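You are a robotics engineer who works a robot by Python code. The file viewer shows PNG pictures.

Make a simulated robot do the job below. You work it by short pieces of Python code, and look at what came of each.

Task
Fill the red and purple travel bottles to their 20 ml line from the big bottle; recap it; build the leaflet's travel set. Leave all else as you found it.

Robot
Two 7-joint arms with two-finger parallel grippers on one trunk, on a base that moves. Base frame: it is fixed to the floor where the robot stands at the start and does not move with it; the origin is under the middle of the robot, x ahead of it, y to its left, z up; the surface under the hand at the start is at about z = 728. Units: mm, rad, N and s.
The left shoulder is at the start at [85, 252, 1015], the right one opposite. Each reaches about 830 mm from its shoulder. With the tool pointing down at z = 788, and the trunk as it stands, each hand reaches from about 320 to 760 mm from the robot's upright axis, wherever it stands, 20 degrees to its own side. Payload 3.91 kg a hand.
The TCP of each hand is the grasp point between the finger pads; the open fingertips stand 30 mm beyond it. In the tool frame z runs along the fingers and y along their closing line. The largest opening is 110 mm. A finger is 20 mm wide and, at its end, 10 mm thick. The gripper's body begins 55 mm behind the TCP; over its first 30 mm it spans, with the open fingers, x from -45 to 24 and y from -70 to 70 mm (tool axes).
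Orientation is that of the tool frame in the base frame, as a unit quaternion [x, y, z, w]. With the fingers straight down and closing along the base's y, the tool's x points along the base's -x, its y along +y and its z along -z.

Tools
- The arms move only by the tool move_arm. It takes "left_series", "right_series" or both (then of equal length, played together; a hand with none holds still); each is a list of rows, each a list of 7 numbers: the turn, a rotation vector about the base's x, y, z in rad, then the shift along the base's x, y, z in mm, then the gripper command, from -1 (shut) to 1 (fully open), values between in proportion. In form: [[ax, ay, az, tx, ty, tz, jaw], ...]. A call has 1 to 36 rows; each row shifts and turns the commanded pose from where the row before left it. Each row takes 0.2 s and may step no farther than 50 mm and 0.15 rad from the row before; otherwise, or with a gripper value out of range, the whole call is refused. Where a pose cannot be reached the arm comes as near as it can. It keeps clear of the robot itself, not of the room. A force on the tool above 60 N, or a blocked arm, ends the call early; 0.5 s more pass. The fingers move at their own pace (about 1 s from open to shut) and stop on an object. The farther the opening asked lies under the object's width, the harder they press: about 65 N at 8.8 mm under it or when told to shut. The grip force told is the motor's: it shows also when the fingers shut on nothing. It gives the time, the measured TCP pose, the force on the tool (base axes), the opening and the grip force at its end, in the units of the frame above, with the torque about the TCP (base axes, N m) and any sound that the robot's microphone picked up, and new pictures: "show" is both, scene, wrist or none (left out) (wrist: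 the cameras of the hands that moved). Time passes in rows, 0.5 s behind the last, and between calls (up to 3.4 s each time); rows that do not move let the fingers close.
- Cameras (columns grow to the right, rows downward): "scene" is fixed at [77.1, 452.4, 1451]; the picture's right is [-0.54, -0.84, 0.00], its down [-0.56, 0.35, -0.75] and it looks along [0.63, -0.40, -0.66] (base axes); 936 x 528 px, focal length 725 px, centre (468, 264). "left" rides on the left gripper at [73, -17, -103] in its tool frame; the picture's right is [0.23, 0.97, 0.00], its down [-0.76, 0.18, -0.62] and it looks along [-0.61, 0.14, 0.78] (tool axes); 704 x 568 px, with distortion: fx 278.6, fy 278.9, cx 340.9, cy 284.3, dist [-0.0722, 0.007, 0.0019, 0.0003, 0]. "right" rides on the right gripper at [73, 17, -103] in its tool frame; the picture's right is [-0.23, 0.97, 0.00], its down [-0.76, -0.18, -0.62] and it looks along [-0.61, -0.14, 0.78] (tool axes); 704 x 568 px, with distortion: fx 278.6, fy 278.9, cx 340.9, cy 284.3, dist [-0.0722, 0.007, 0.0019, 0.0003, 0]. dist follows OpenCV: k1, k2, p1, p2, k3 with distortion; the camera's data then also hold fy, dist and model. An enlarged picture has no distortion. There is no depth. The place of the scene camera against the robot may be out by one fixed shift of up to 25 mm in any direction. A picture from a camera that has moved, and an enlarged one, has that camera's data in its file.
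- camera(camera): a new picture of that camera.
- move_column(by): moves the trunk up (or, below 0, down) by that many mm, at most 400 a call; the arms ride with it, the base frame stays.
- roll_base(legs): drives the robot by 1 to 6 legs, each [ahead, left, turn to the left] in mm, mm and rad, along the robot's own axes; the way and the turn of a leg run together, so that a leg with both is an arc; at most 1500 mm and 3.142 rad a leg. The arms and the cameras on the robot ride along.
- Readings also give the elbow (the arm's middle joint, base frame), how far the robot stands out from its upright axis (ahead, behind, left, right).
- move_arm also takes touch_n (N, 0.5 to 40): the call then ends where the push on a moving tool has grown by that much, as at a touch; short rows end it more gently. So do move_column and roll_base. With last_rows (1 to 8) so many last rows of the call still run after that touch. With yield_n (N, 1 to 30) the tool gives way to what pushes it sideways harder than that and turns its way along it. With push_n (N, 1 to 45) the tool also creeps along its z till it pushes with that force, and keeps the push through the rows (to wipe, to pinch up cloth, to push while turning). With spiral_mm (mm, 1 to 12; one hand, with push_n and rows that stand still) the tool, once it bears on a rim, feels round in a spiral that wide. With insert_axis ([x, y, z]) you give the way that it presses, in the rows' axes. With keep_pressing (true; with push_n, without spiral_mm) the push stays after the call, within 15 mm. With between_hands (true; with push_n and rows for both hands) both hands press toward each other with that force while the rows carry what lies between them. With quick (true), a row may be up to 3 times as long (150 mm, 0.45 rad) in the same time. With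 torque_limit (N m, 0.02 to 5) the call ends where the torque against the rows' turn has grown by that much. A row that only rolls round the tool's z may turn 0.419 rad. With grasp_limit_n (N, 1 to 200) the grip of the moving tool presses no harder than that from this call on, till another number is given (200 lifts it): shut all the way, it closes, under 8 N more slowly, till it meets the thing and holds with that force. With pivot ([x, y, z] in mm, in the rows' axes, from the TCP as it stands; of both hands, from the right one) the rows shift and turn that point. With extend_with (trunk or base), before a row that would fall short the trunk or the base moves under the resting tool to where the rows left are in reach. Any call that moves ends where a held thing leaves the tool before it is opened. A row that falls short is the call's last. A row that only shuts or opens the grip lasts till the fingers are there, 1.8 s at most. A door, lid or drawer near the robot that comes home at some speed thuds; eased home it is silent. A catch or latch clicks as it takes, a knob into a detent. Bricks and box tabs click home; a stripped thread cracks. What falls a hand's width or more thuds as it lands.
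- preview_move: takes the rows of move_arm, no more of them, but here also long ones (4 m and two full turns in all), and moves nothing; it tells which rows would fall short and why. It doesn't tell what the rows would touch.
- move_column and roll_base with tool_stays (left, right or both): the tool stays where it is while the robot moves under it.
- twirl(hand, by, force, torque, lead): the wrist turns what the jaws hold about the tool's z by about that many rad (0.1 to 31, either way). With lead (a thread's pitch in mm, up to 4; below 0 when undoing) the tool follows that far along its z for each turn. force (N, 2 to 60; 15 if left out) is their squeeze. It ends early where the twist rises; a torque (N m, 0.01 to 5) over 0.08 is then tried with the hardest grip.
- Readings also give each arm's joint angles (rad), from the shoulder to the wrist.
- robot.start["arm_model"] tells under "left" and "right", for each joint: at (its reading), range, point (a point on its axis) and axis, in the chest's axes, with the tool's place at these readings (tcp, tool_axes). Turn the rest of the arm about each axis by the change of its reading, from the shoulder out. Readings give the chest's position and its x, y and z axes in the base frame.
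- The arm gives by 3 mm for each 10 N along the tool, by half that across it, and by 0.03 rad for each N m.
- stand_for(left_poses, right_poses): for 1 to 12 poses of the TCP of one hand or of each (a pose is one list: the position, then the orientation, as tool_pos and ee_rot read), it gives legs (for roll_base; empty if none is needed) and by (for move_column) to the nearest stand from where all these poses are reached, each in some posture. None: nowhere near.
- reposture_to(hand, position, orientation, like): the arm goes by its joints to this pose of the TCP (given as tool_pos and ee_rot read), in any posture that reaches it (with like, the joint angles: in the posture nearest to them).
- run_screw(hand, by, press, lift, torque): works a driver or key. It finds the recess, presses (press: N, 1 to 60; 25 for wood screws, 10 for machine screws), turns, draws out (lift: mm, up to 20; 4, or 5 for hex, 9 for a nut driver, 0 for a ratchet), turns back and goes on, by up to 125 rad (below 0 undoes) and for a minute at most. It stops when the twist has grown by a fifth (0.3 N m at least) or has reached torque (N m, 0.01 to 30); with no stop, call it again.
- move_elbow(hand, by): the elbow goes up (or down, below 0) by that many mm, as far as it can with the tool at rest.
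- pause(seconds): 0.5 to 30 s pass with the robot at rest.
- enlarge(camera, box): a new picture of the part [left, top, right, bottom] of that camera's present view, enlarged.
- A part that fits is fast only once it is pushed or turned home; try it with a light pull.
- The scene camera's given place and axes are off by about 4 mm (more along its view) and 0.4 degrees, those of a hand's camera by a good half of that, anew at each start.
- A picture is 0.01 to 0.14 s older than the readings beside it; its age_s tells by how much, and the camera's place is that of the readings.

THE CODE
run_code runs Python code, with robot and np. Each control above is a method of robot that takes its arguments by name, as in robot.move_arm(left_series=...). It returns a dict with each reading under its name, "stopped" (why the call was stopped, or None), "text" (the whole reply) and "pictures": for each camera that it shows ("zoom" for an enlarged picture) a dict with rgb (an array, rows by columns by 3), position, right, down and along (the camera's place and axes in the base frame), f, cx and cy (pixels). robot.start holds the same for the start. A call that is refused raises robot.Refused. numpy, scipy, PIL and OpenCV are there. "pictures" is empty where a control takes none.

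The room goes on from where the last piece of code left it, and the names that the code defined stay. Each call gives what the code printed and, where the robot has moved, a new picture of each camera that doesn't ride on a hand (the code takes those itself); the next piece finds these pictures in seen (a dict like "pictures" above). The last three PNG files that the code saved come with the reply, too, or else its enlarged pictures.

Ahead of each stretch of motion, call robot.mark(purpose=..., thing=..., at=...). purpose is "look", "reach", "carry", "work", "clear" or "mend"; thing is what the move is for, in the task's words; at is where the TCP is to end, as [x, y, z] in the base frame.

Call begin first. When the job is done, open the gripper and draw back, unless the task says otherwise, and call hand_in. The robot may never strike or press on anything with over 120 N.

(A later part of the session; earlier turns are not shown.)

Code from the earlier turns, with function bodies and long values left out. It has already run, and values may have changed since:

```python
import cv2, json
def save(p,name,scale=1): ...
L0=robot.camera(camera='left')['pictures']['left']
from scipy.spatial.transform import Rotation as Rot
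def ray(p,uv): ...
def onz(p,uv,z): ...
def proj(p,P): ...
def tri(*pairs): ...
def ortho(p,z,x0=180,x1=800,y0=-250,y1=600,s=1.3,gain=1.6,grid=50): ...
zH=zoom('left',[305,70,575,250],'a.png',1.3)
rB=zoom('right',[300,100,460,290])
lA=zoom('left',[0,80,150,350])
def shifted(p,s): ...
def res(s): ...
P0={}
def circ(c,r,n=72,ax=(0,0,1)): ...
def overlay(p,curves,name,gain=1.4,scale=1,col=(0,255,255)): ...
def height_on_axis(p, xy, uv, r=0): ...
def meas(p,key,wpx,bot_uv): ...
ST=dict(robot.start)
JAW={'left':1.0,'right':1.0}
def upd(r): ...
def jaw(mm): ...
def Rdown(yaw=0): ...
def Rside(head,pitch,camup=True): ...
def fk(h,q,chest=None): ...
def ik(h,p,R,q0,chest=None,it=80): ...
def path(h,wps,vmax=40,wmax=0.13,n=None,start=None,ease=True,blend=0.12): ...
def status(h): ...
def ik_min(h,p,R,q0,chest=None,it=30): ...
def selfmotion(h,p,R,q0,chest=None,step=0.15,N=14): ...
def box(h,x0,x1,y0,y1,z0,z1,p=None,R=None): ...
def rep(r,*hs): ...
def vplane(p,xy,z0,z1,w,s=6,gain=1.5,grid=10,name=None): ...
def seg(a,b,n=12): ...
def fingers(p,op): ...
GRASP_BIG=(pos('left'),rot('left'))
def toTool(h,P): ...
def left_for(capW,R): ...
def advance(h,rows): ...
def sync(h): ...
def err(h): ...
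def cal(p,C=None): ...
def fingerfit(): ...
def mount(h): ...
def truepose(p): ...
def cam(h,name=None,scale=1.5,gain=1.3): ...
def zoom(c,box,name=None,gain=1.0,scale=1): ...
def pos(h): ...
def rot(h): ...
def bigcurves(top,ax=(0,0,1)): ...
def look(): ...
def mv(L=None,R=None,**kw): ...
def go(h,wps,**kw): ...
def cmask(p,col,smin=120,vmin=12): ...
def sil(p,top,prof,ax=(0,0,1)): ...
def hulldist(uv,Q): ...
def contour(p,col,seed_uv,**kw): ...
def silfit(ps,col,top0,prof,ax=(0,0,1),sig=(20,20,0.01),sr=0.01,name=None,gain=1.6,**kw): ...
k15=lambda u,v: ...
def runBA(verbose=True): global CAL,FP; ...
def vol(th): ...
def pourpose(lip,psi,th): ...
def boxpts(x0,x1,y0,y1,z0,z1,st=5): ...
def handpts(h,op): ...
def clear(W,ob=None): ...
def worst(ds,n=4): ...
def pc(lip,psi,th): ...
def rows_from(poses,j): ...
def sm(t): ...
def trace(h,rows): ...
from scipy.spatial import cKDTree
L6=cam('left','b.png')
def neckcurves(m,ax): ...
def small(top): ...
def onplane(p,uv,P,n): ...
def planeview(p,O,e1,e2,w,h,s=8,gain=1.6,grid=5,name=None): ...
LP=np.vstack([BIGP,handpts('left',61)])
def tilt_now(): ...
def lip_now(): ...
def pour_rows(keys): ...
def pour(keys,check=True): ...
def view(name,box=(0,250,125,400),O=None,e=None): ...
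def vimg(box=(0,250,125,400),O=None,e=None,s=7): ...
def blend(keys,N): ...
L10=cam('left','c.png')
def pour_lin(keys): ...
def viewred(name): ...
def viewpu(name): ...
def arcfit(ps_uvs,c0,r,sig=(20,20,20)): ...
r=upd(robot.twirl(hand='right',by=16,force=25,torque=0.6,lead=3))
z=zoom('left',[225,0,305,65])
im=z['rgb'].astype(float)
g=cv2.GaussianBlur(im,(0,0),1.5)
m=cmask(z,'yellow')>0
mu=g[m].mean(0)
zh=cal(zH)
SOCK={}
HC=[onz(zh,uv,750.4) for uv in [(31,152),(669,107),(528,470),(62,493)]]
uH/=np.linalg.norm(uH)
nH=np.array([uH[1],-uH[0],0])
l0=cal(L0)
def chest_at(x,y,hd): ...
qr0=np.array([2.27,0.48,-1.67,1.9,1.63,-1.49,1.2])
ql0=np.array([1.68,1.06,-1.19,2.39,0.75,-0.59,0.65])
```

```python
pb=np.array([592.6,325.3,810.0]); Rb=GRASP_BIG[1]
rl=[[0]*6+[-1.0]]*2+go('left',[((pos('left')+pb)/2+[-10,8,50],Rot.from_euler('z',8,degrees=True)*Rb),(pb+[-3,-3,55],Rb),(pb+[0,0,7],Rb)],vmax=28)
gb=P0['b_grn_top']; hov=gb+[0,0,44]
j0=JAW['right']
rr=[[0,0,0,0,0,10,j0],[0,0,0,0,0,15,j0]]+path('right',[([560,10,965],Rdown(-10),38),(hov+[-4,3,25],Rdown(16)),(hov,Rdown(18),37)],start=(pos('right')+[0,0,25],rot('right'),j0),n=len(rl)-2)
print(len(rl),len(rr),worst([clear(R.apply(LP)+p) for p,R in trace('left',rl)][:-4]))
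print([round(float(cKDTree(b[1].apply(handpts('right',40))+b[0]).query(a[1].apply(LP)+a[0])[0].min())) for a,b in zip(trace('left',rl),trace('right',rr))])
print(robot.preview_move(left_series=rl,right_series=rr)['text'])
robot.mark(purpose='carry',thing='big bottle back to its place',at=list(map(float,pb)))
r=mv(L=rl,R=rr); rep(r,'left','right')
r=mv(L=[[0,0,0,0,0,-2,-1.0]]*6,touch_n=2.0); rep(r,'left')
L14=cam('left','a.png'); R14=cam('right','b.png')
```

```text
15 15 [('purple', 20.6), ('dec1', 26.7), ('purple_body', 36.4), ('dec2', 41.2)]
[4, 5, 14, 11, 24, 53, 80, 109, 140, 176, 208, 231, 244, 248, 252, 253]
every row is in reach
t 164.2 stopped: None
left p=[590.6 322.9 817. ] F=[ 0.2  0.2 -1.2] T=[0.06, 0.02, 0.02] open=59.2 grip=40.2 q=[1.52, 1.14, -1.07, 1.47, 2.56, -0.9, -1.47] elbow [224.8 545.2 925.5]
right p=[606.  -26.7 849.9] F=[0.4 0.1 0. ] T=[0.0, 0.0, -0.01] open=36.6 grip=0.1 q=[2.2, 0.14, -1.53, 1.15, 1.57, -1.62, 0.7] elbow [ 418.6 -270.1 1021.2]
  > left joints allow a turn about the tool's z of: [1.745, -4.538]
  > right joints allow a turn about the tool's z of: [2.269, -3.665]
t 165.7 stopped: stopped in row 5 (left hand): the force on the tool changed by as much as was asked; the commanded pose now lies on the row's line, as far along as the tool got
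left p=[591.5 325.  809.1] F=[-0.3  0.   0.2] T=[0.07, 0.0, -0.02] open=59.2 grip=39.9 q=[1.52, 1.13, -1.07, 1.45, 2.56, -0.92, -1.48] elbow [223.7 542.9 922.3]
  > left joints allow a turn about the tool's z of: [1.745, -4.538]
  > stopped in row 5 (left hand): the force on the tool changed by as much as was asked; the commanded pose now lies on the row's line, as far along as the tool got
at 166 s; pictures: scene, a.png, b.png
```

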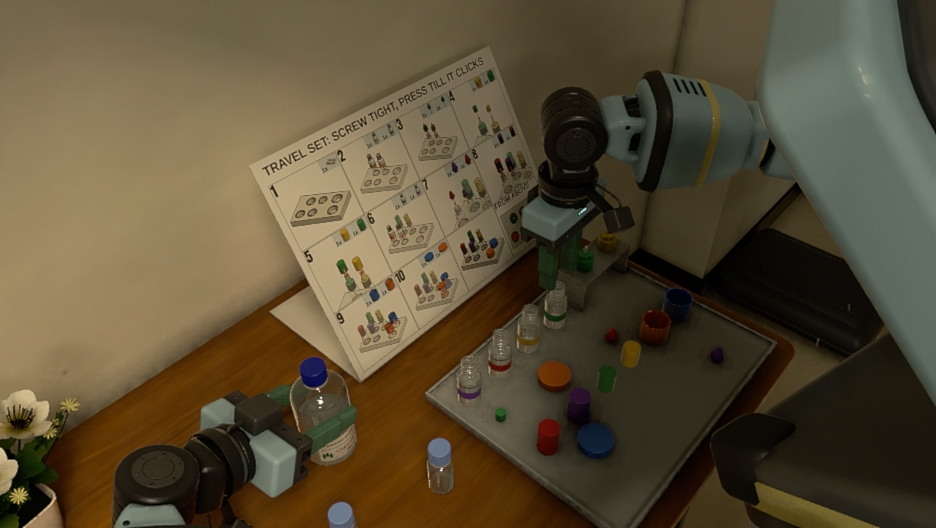

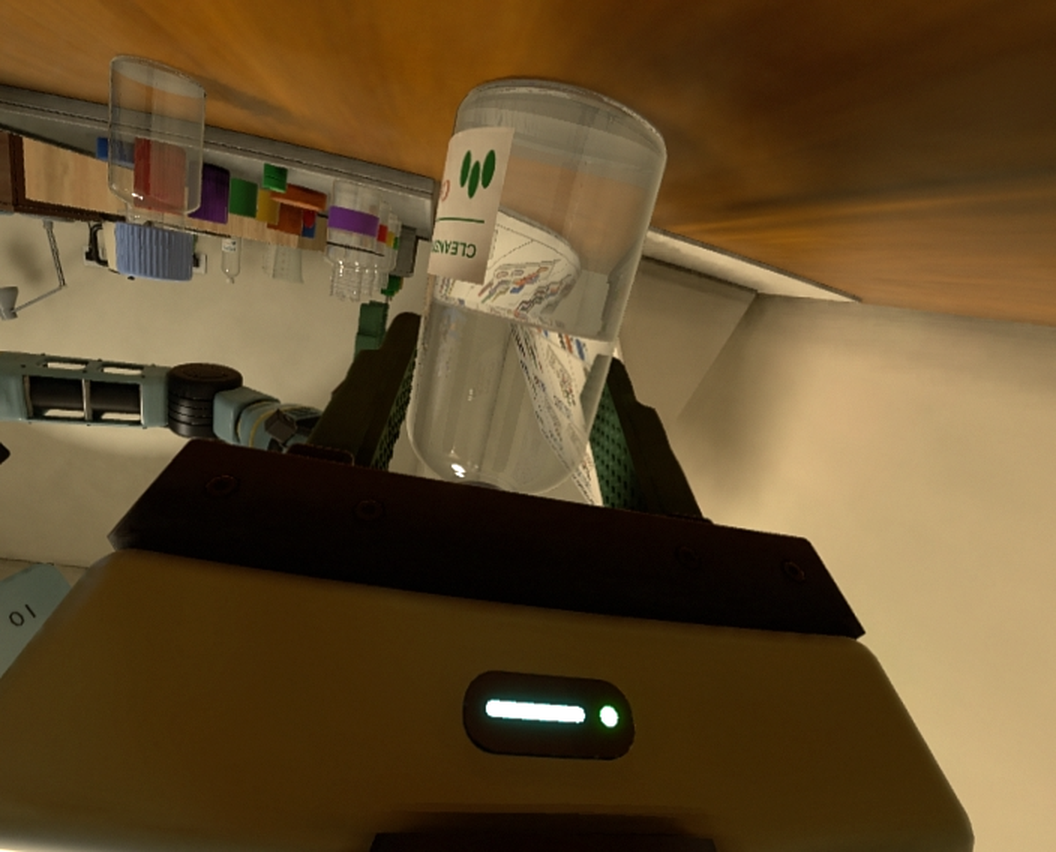

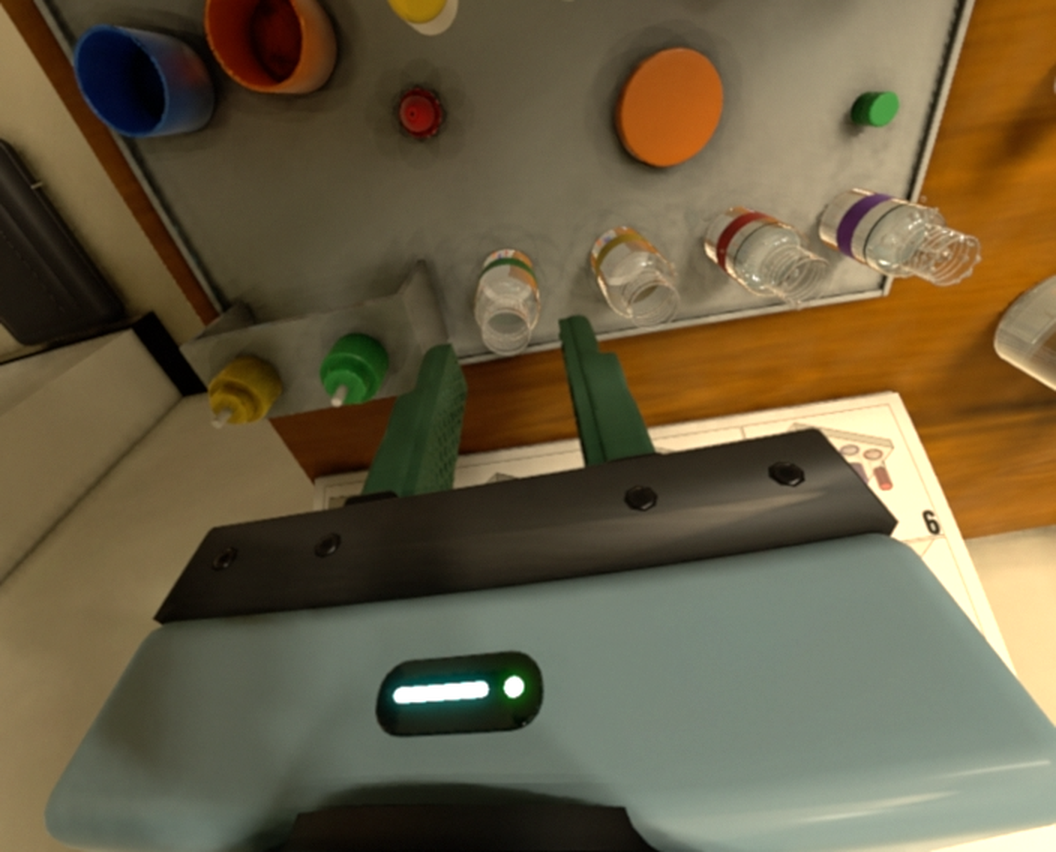

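```python
from scipy.ndimage import map_coordinates
def ringfit(p,c0,r,search=4,mode='bright',name=None,w=0.7,rs=None,gain=1.5,arc=None):
    """level ring of radius r near c0 (at its height); returns centre, radius"""
    c0=np.array(c0,float); s=10; W=r+search+4
    ex_=np.array([1.,0,0]); ey_=np.array([0,1.,0])
    if 'tR' in p: ex_=p['tR'].apply([0,1,0]); ex_[2]=0; ex_/=np.linalg.norm(ex_); ey_=np.array([-ex_[1],ex_[0],0])
    im=planeview(p,c0,ex_,ey_,(-W,W),(-W,W),s=s,gain=1,grid=0).astype(float)
    g=cv2.GaussianBlur(im,(0,0),1.2); t=np.linspace(0,2*np.pi,120,endpoint=False)
    if arc is not None: t=np.radians(np.linspace(arc[0],arc[1],100))
    def samp(cx,cy,rr):
        return np.stack([map_coordinates(g[...,k],[(W-cy-rr*np.sin(t))*s,(W+cx+rr*np.cos(t))*s],order=1) for k in range(3)],1)
    def score(cx,cy,rr):
        if mode=='bright':
            a=samp(cx,cy,rr).sum(1); v=a-np.maximum(samp(cx,cy,rr+w).sum(1),samp(cx,cy,rr-w).sum(1))
        elif mode=='rimout':
            v=samp(cx,cy,rr-0.3).sum(1)-samp(cx,cy,rr+0.3).sum(1)
        else: v=np.linalg.norm(samp(cx,cy,rr+0.3)-samp(cx,cy,rr-0.3),axis=1)
        return np.mean(np.sign(v)*np.sqrt(np.abs(v)))
    best=max((score(x,y,r),x,y,r) for x in np.arange(-search,search+.01,0.33) for y in np.arange(-search,search+.01,0.33))
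    for it in range(2):
        _,x0,y0,r0=best
        best=max((score(x,y,rr),x,y,rr) for x in x0+np.arange(-.3,.31,.1) for y in y0+np.arange(-.3,.31,.1) for rr in (r0+np.arange(-.2,.21,.1) if rs is None else [r]))
    sc,x,y,rr=best
    if name:
        o=np.clip(im*gain,0,255).astype(np.uint8)
        for a in t[::3]: cv2.circle(o,(int((W+x+rr*np.cos(a))*s),int((W-y-rr*np.sin(a))*s)),1,(0,255,255),-1)
        save(o,name,1.5)
    return c0+x*ex_+y*ey_,round(rr,2),round(sc,1)
ZB=[285,140,400,260]
z=zoom('right',ZB); c,rr,sc=ringfit(cal(z),gb,9.2,name='a.png'); print(c,rr,sc,toTool('right',c))
z2=zoom('right',[110,150,310,300],'b.png',2.5,1.4)
R14b=z2
```

```text
[604.8 -28.5 804.4] 9.2 7.6 [ 1.5 -1.4 45.6]
at 166 s; pictures: a.png, b.png
```

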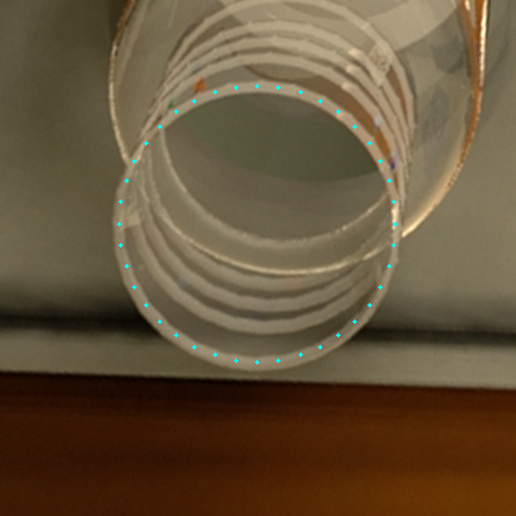

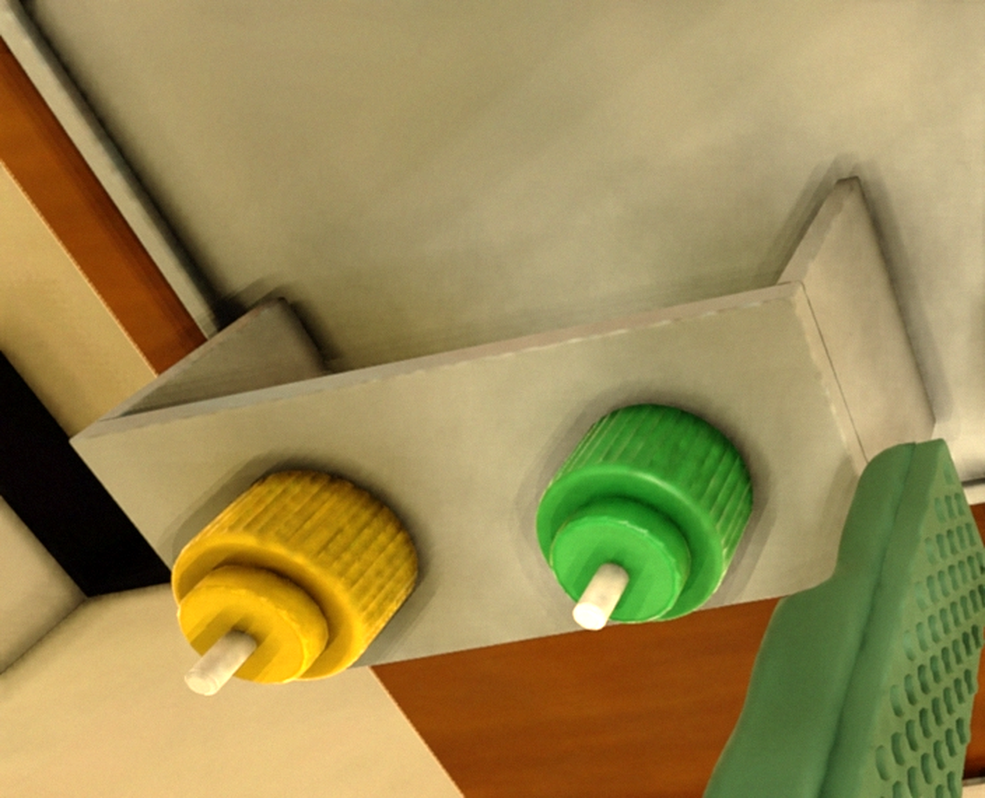

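```python
def level(h,yaw=None):
    x=rot(h).apply([-1,0,0]); return Rdown(np.degrees(np.arctan2(x[1],x[0])) if yaw is None else yaw)
tg=np.array([c[0],c[1],c[2]-10])
zt=rot('left').apply([0,0,1])
rl=[[0]*6+[jaw(85)]]*2+path('left',[(pos('left')-60*zt+[0,0,6],None),(np.array([535,420,905.]),None)],start=(pos('left'),rot('left'),jaw(85)),vmax=30)
rr=go('right',[(tg+[0,0,46],level('right')),(tg,None)],vmax=11,n=len(rl))
print(len(rl),robot.preview_move(left_series=rl,right_series=rr)['text'])
robot.mark(purpose='reach',thing='green travel bottle',at=list(map(float,tg)))
r=mv(L=rl,R=rr); rep(r,'left','right')
z=zoom('right',[270,200,420,350],'a.png',1.6,1.3)
c2,rr_,sc=ringfit(cal(z),c,9.2,name='b.png'); print(c2,rr_,sc,toTool('right',c2))
```

```text
9 every row is in reach
t 167.9 stopped: None
left p=[535.4 420.2 907.4] F=[-0.4  0.3 -0.3] T=[0.0, 0.01, 0.01] open=85.1 grip=0.1 q=[1.51, 1.39, -0.92, 1.49, 2.66, -1.15, -1.43] elbow [160.3 575.7 976.9]
right p=[605.  -29.5 794.6] F=[-0.3 -0.4  0. ] T=[-0.03, 0.0, 0.02] open=36.6 grip=0.0 q=[2.11, 0.15, -1.55, 1.16, 1.51, -1.55, 0.7] elbow [ 416.8 -270.9  990.6]
  > left joints allow a turn about the tool's z of: [1.571, -4.538]
  > right joints allow a turn about the tool's z of: [2.269, -3.665]
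[605.1 -29.9 804.4] 9.2 9.3 [-0.  -0.4 -9.8]
at 168 s; pictures: scene, a.png, b.png
```

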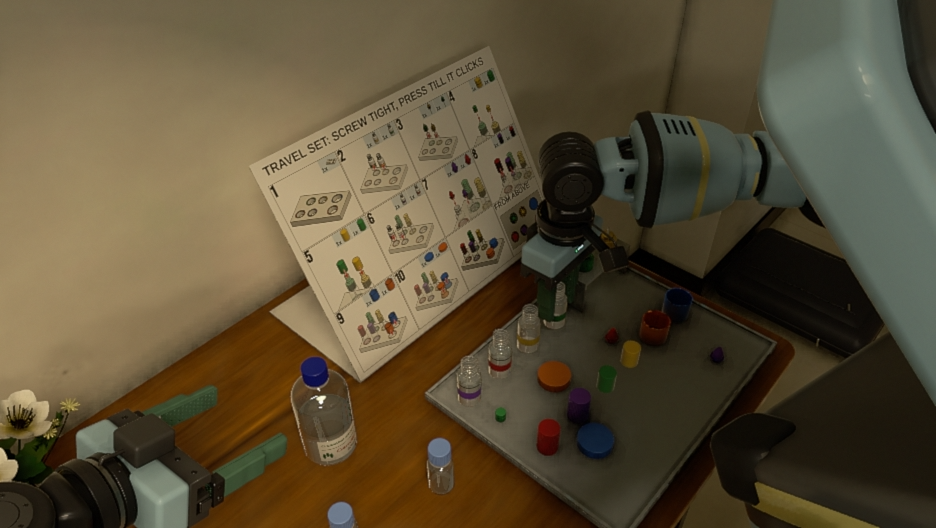

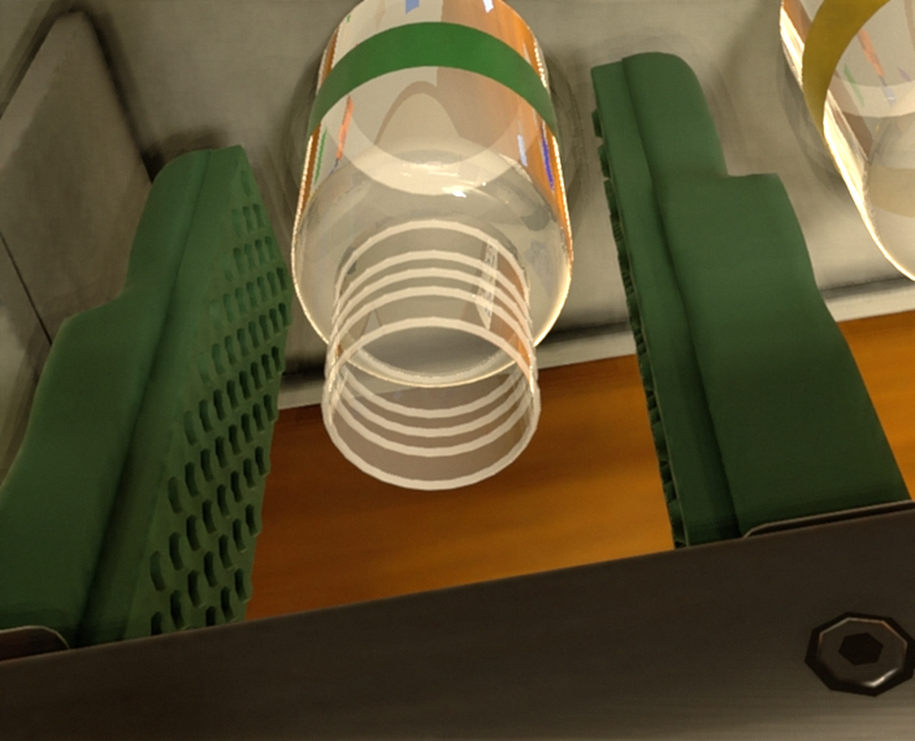

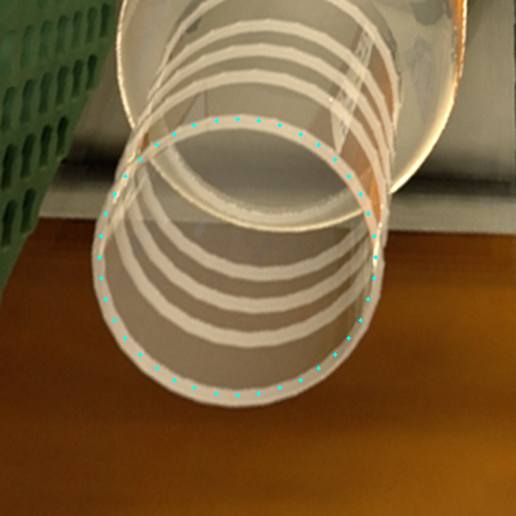

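```python
r=mv(R=[[0]*6+[-1.0]],grasp_limit_n=25); rep(r,'right')
z=zoom('right',[270,200,420,350]); cH,_,_=ringfit(cal(z),c2,9.2); HELD=toTool('right',cH); print('rim in tool',HELD)
robot.mark(purpose='carry',thing='green travel bottle',at=[float(SOCK['green'][0]),float(SOCK['green'][1]),792.0])
r=mv(R=go('right',[(pos('right')+[0,0,50],None),(pos('right')+[-40,25,140],None)],vmax=30)); rep(r,'right')
R15=cam('right','b.png')
r=upd(robot.roll_base(legs=[[-26,174,float(np.radians(42))]])); look(); rep(r,'left','right'); print(ST['robot x, y, heading'],ST['chest position'])
R16=cam('right','a.png'); L16=cam('left','c.png')
```

```text
t 168.9 stopped: None
right p=[605.2 -29.6 794.5] F=[-0.5  0.3  0.1] T=[0.0, -0.01, 0.0] open=27.7 grip=24.7 q=[2.11, 0.15, -1.55, 1.16, 1.5, -1.55, 0.7] elbow [ 418.  -276.2  991.6]
  > right joints allow a turn about the tool's z of: [2.269, -3.665]
rim in tool [-0.   0.  -9.9]
t 170.8 stopped: None
right p=[567.9  -4.5 933.9] F=[ 0.4  0.4 -0.4] T=[0.0, 0.04, 0.0] open=27.7 grip=24.6 q=[2.33, 0.13, -1.46, 1.25, 1.68, -1.74, 0.83] elbow [ 415.4 -265.8 1070.8]
  > right joints allow a turn about the tool's z of: [2.094, -3.84]
t 173.0 stopped: None
left p=[ 23.7 821.5 907.2] F=[ 0.   0.2 -0.2] T=[-0.02, -0.02, 0.03] open=85.1 grip=0.0 q=[1.57, 1.4, -0.99, 1.49, 2.68, -1.14, -1.44] elbow [-356.3  680.1  982.6]
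right p=[332.2 530.9 934.9] F=[-1.1  0.4  0.4] T=[-0.04, -0.02, -0.01] open=27.7 grip=24.4 q=[2.33, 0.13, -1.46, 1.25, 1.68, -1.74, 0.83] elbow [ 397.4  232.3 1067.5]
[-90.1, 148.5, 0.748] [-36.9, 196.5, 1026.6]
at 173 s; pictures: scene, b.png, a.png, c.png
```

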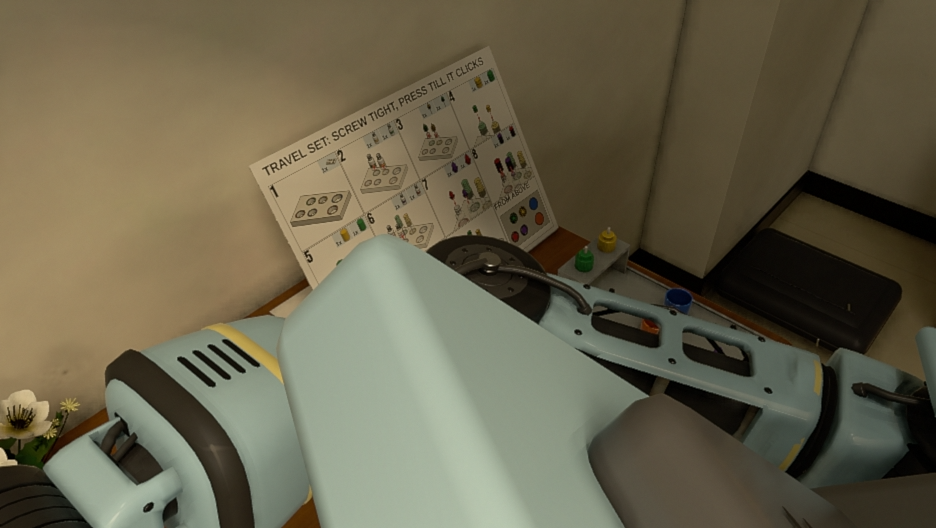

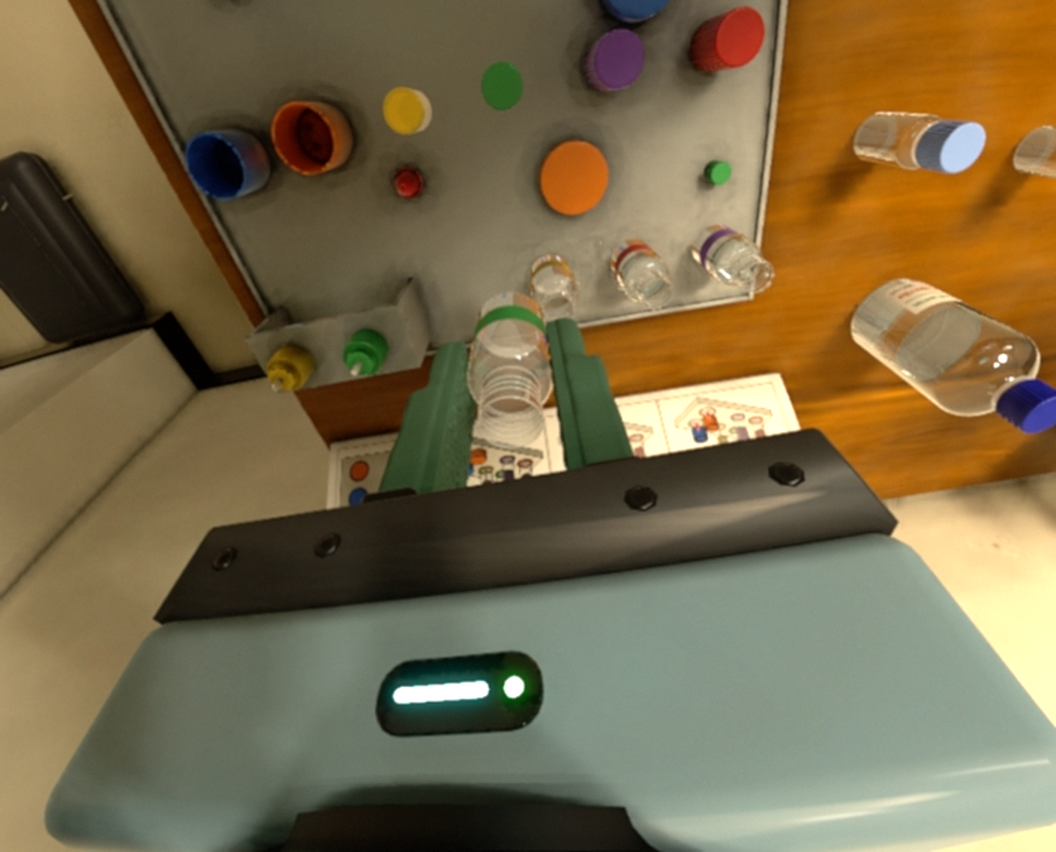

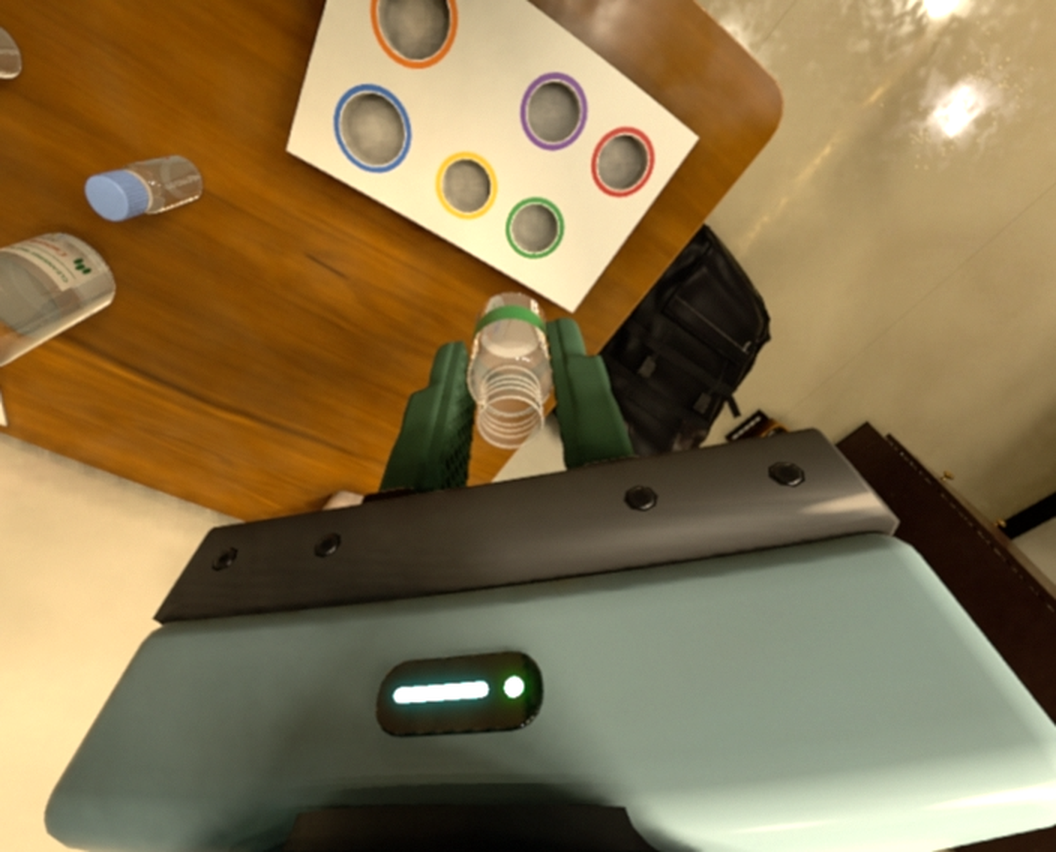

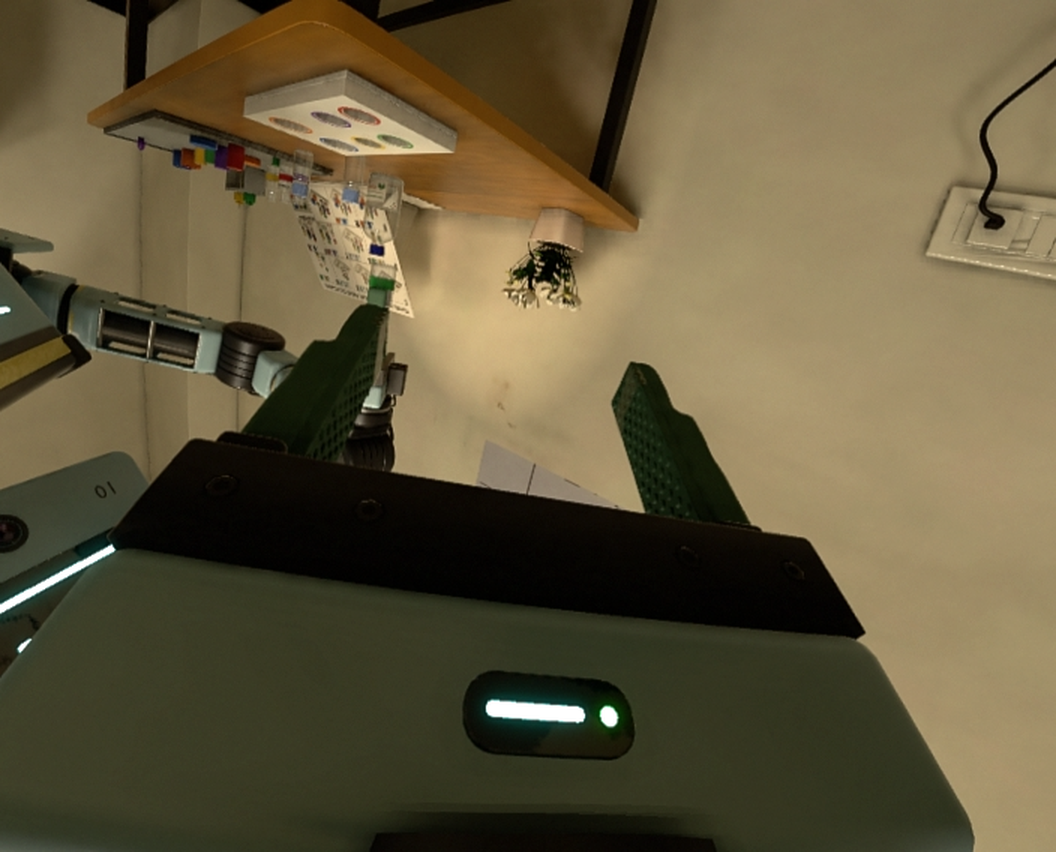

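```python
z=zoom('right',[190,20,470,220]); zc=cal(z); SK={}
for k in ('green','yellow','purple','red','blue'):
    r_=19.0 if k in('green','yellow','purple','red') else 23
    c,rr_,sc=ringfit(zc,SOCK[k],r_,search=4,mode='edge',name='a.png' if k=='green' else None); SK[k]=c; print(k,c,c-SOCK[k],rr_,sc)
l16=zoom('left',[50,0,430,220],'b.png',1.6,1.6)
l16b=zoom('left',[60,60,230,150],'c.png',2,1.6)
```

```text
green [315.4 534.7 750.4] [ 0.7 -0.8  0. ] 19.2 10.1
yellow [329.9 486.9 750.4] [ 0.7 -1.1  0. ] 19.2 7.6
purple [265.2 493.5 750.4] [ 0.6 -1.3  0. ] 19.3 9.8
red [250.8 541.3 750.4] [ 0.3 -1.   0. ] 19.2 10.2
blue [347.7 427.6 750.4] [ 1.2 -1.   0. ] 22.8 10.3
at 173 s; pictures: a.png, b.png, c.png
```

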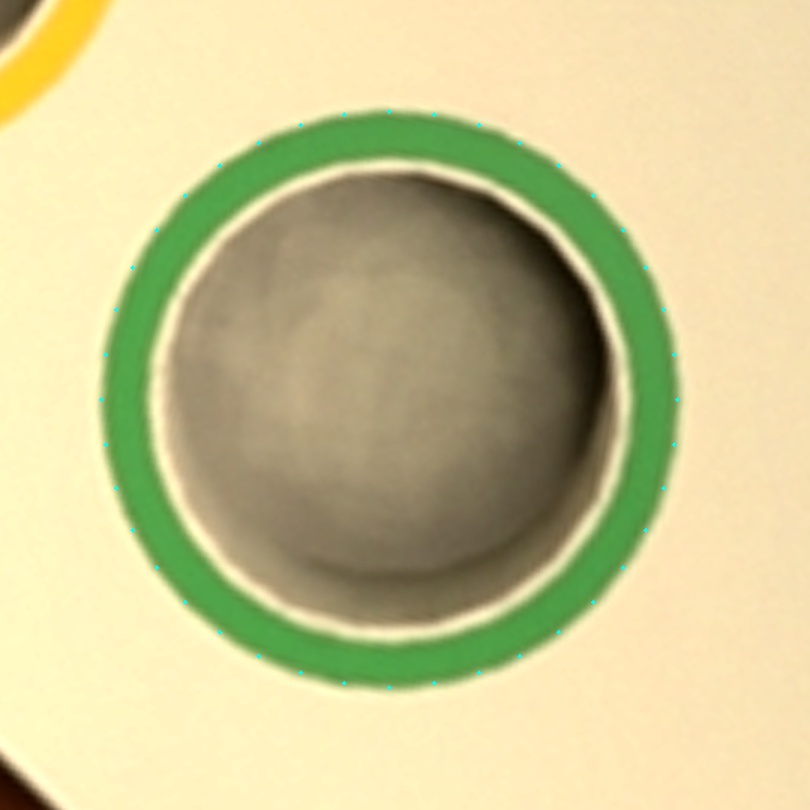

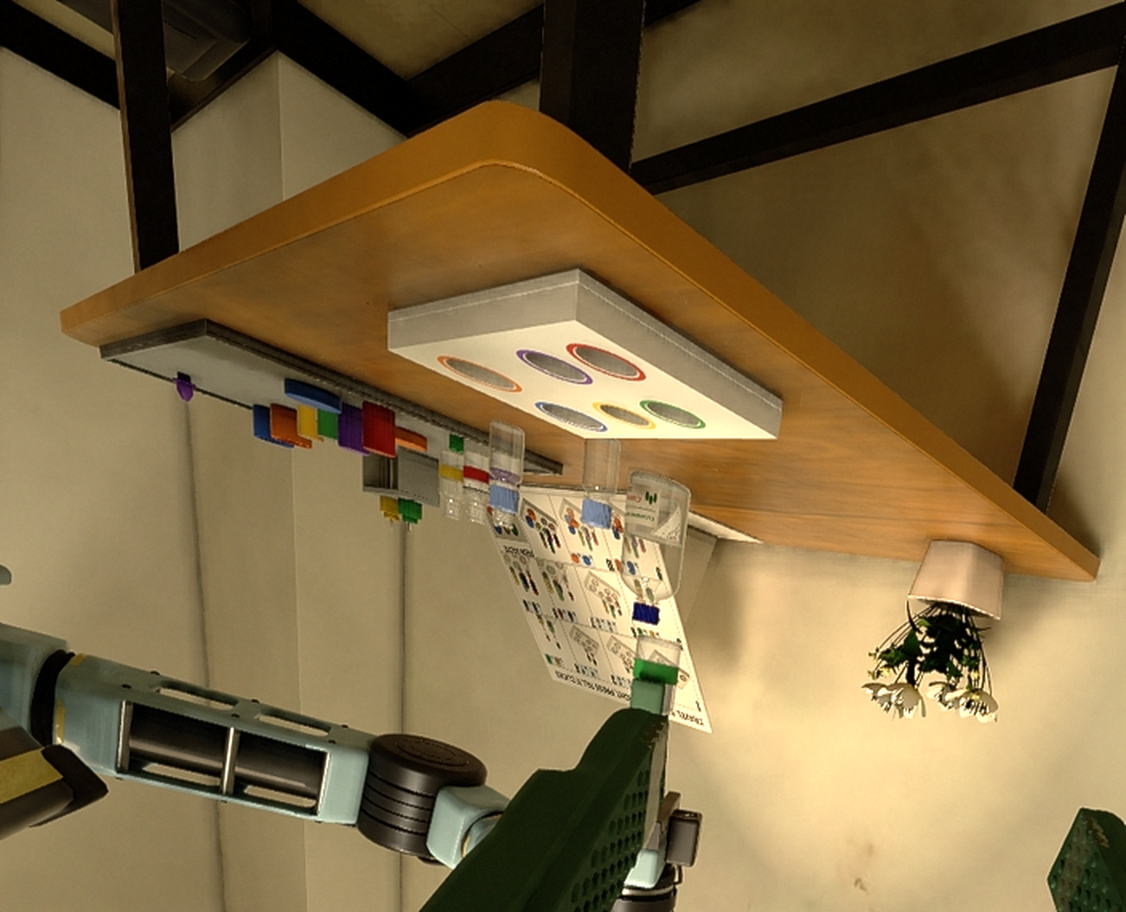

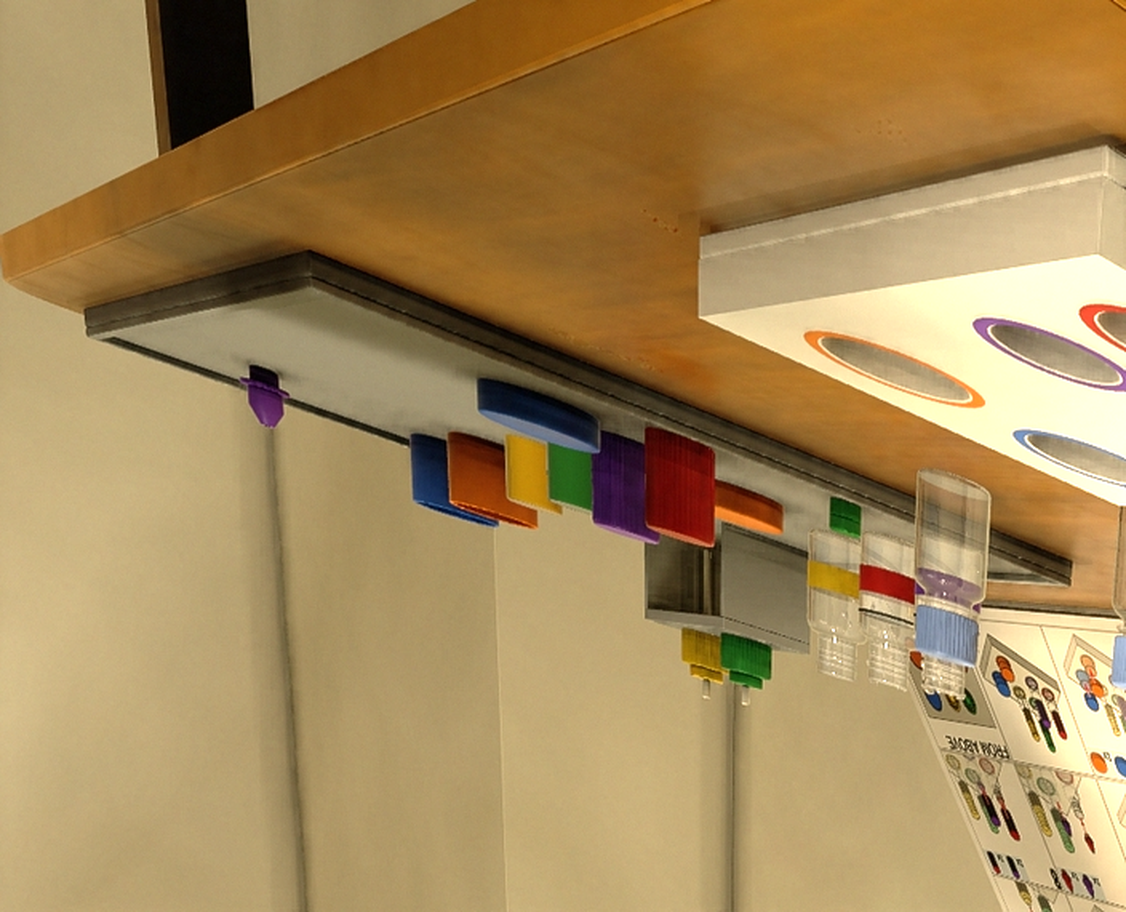

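```python
lb0=np.array([425,55,746.])
uv=proj(cal(L16),lb0)[0]; print(uv)
zl=zoom('left',[uv[0]-30,uv[1]-22,uv[0]+45,uv[1]+30])
vplane(cal(zl),lb0,715,785,70,s=8,gain=2.2,name='a.png',grid=0)
LID=[(0,20.3),(1,21.2),(10,21.2)]
print(silfit([cal(rB),cal(lA)],'blue',lb0,LID,sig=(9,9,9),sr=2,name='b.png',smin=90))
print(silfit([cal(rB),cal(lA)],'orange',P0['lid_or'],LID,sig=(9,9,9),sr=2,smin=170))
im=np.clip(L10['rgb'][20:200,150:300]*2.5,0,255); im2=np.clip(L6['rgb'][10:190,100:250]*2.5,0,255)
save(np.hstack([im,im2]),'c.png',4)
```

```text
[136.5  97.3]
(array([425.3,  51.7, 747.8]), np.float64(-0.22034171887539583), 0.4351687388987567)
(array([526.8,  33.1, 748.2]), np.float64(0.4609665816233531), 0.5376106194690266)
at 173 s; pictures: a.png, b.png, c.png
```

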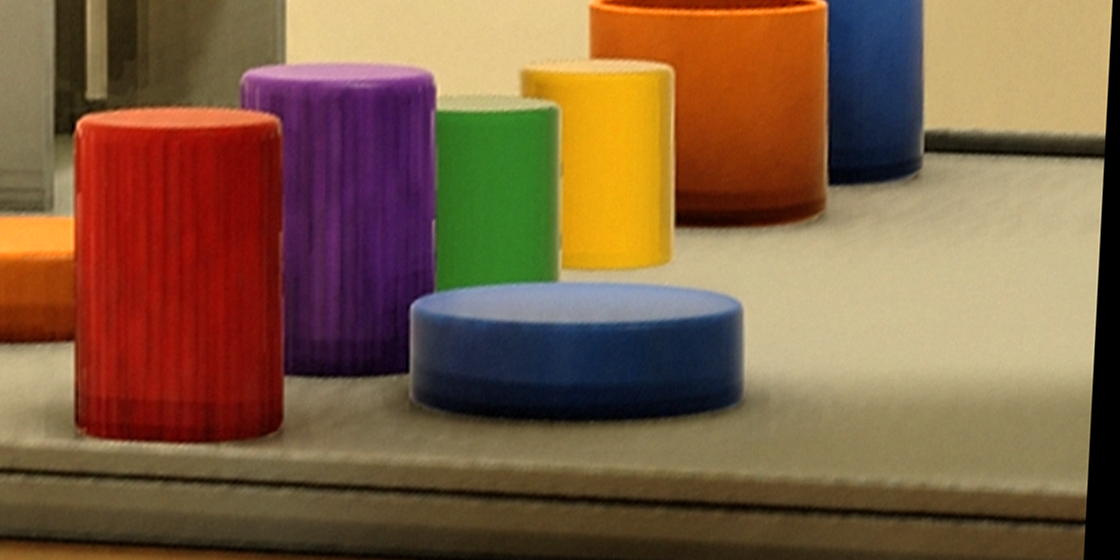

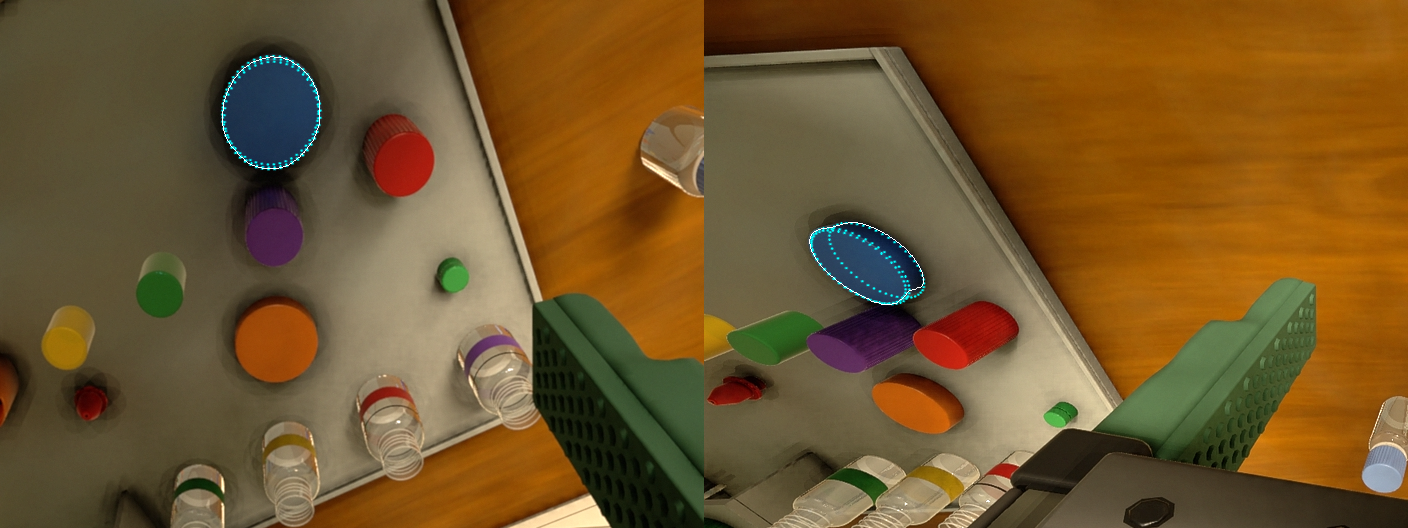

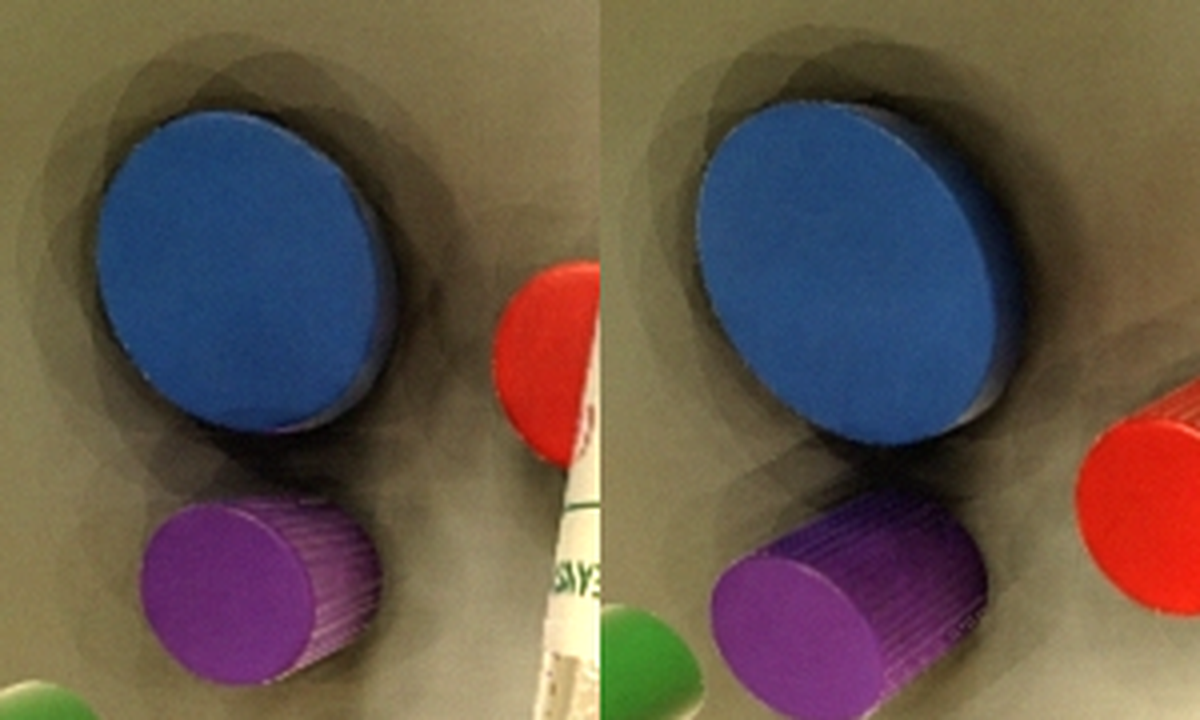

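```python
SOCK.update(SK); SOCK['orange']=SOCK['orange']+[0.7,-1.0,0]
STBY=(np.array([160,636,870.]),Rside(-35,30,False))
YH=61
hv=SOCK['green']+[0,0,68.5]
rl=go('left',[(STBY[0],STBY[1],60)],vmax=30); rr=go('right',[(hv+[2,-1,40],Rdown(YH)),(hv,None)],n=len(rl))
print(robot.preview_move(left_series=rl,right_series=rr)['text'])
robot.mark(purpose='carry',thing='green travel bottle',at=list(map(float,SOCK['green']+[0,0,41])))
r=mv(L=rl,R=rr); rep(r,'left','right')
z=zoom('right',[275,140,405,310],'a.png',1.2,1.4)
c,rr_,sc=ringfit(cal(z),SOCK['green'],19.2,mode='edge',arc=(150,390),name='b.png',gain=1); print(c,rr_,sc,toTool('right',c))
L17=cam('left','c.png')
```

```text
every row is in reach
t 175.5 stopped: None
left p=[159.2 634.2 870. ] F=[ 0.1 -0.1  0.3] T=[-0.03, 0.03, -0.01] open=60.5 grip=0.0 q=[1.72, 1.15, -1.17, 1.97, 2.13, -0.8, -0.88] elbow [-282.5  707.5  954.9]
right p=[316.1 533.8 817.4] F=[ 0.6  0.  -0.8] T=[0.02, -0.01, 0.03] open=27.7 grip=24.4 q=[2.17, 0.13, -1.57, 1.33, 1.56, -1.57, 0.88] elbow [ 402.8  236.8 1011.5]
  > left joints allow a turn about the tool's z of: [2.269, -4.363]
  > right joints allow a turn about the tool's z of: [2.094, -3.84]
[314.5 535.3 750.4] 19.2 5.7 [-0.6  2.1 67. ]
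at 176 s; pictures: scene, a.png, b.png, c.png
```

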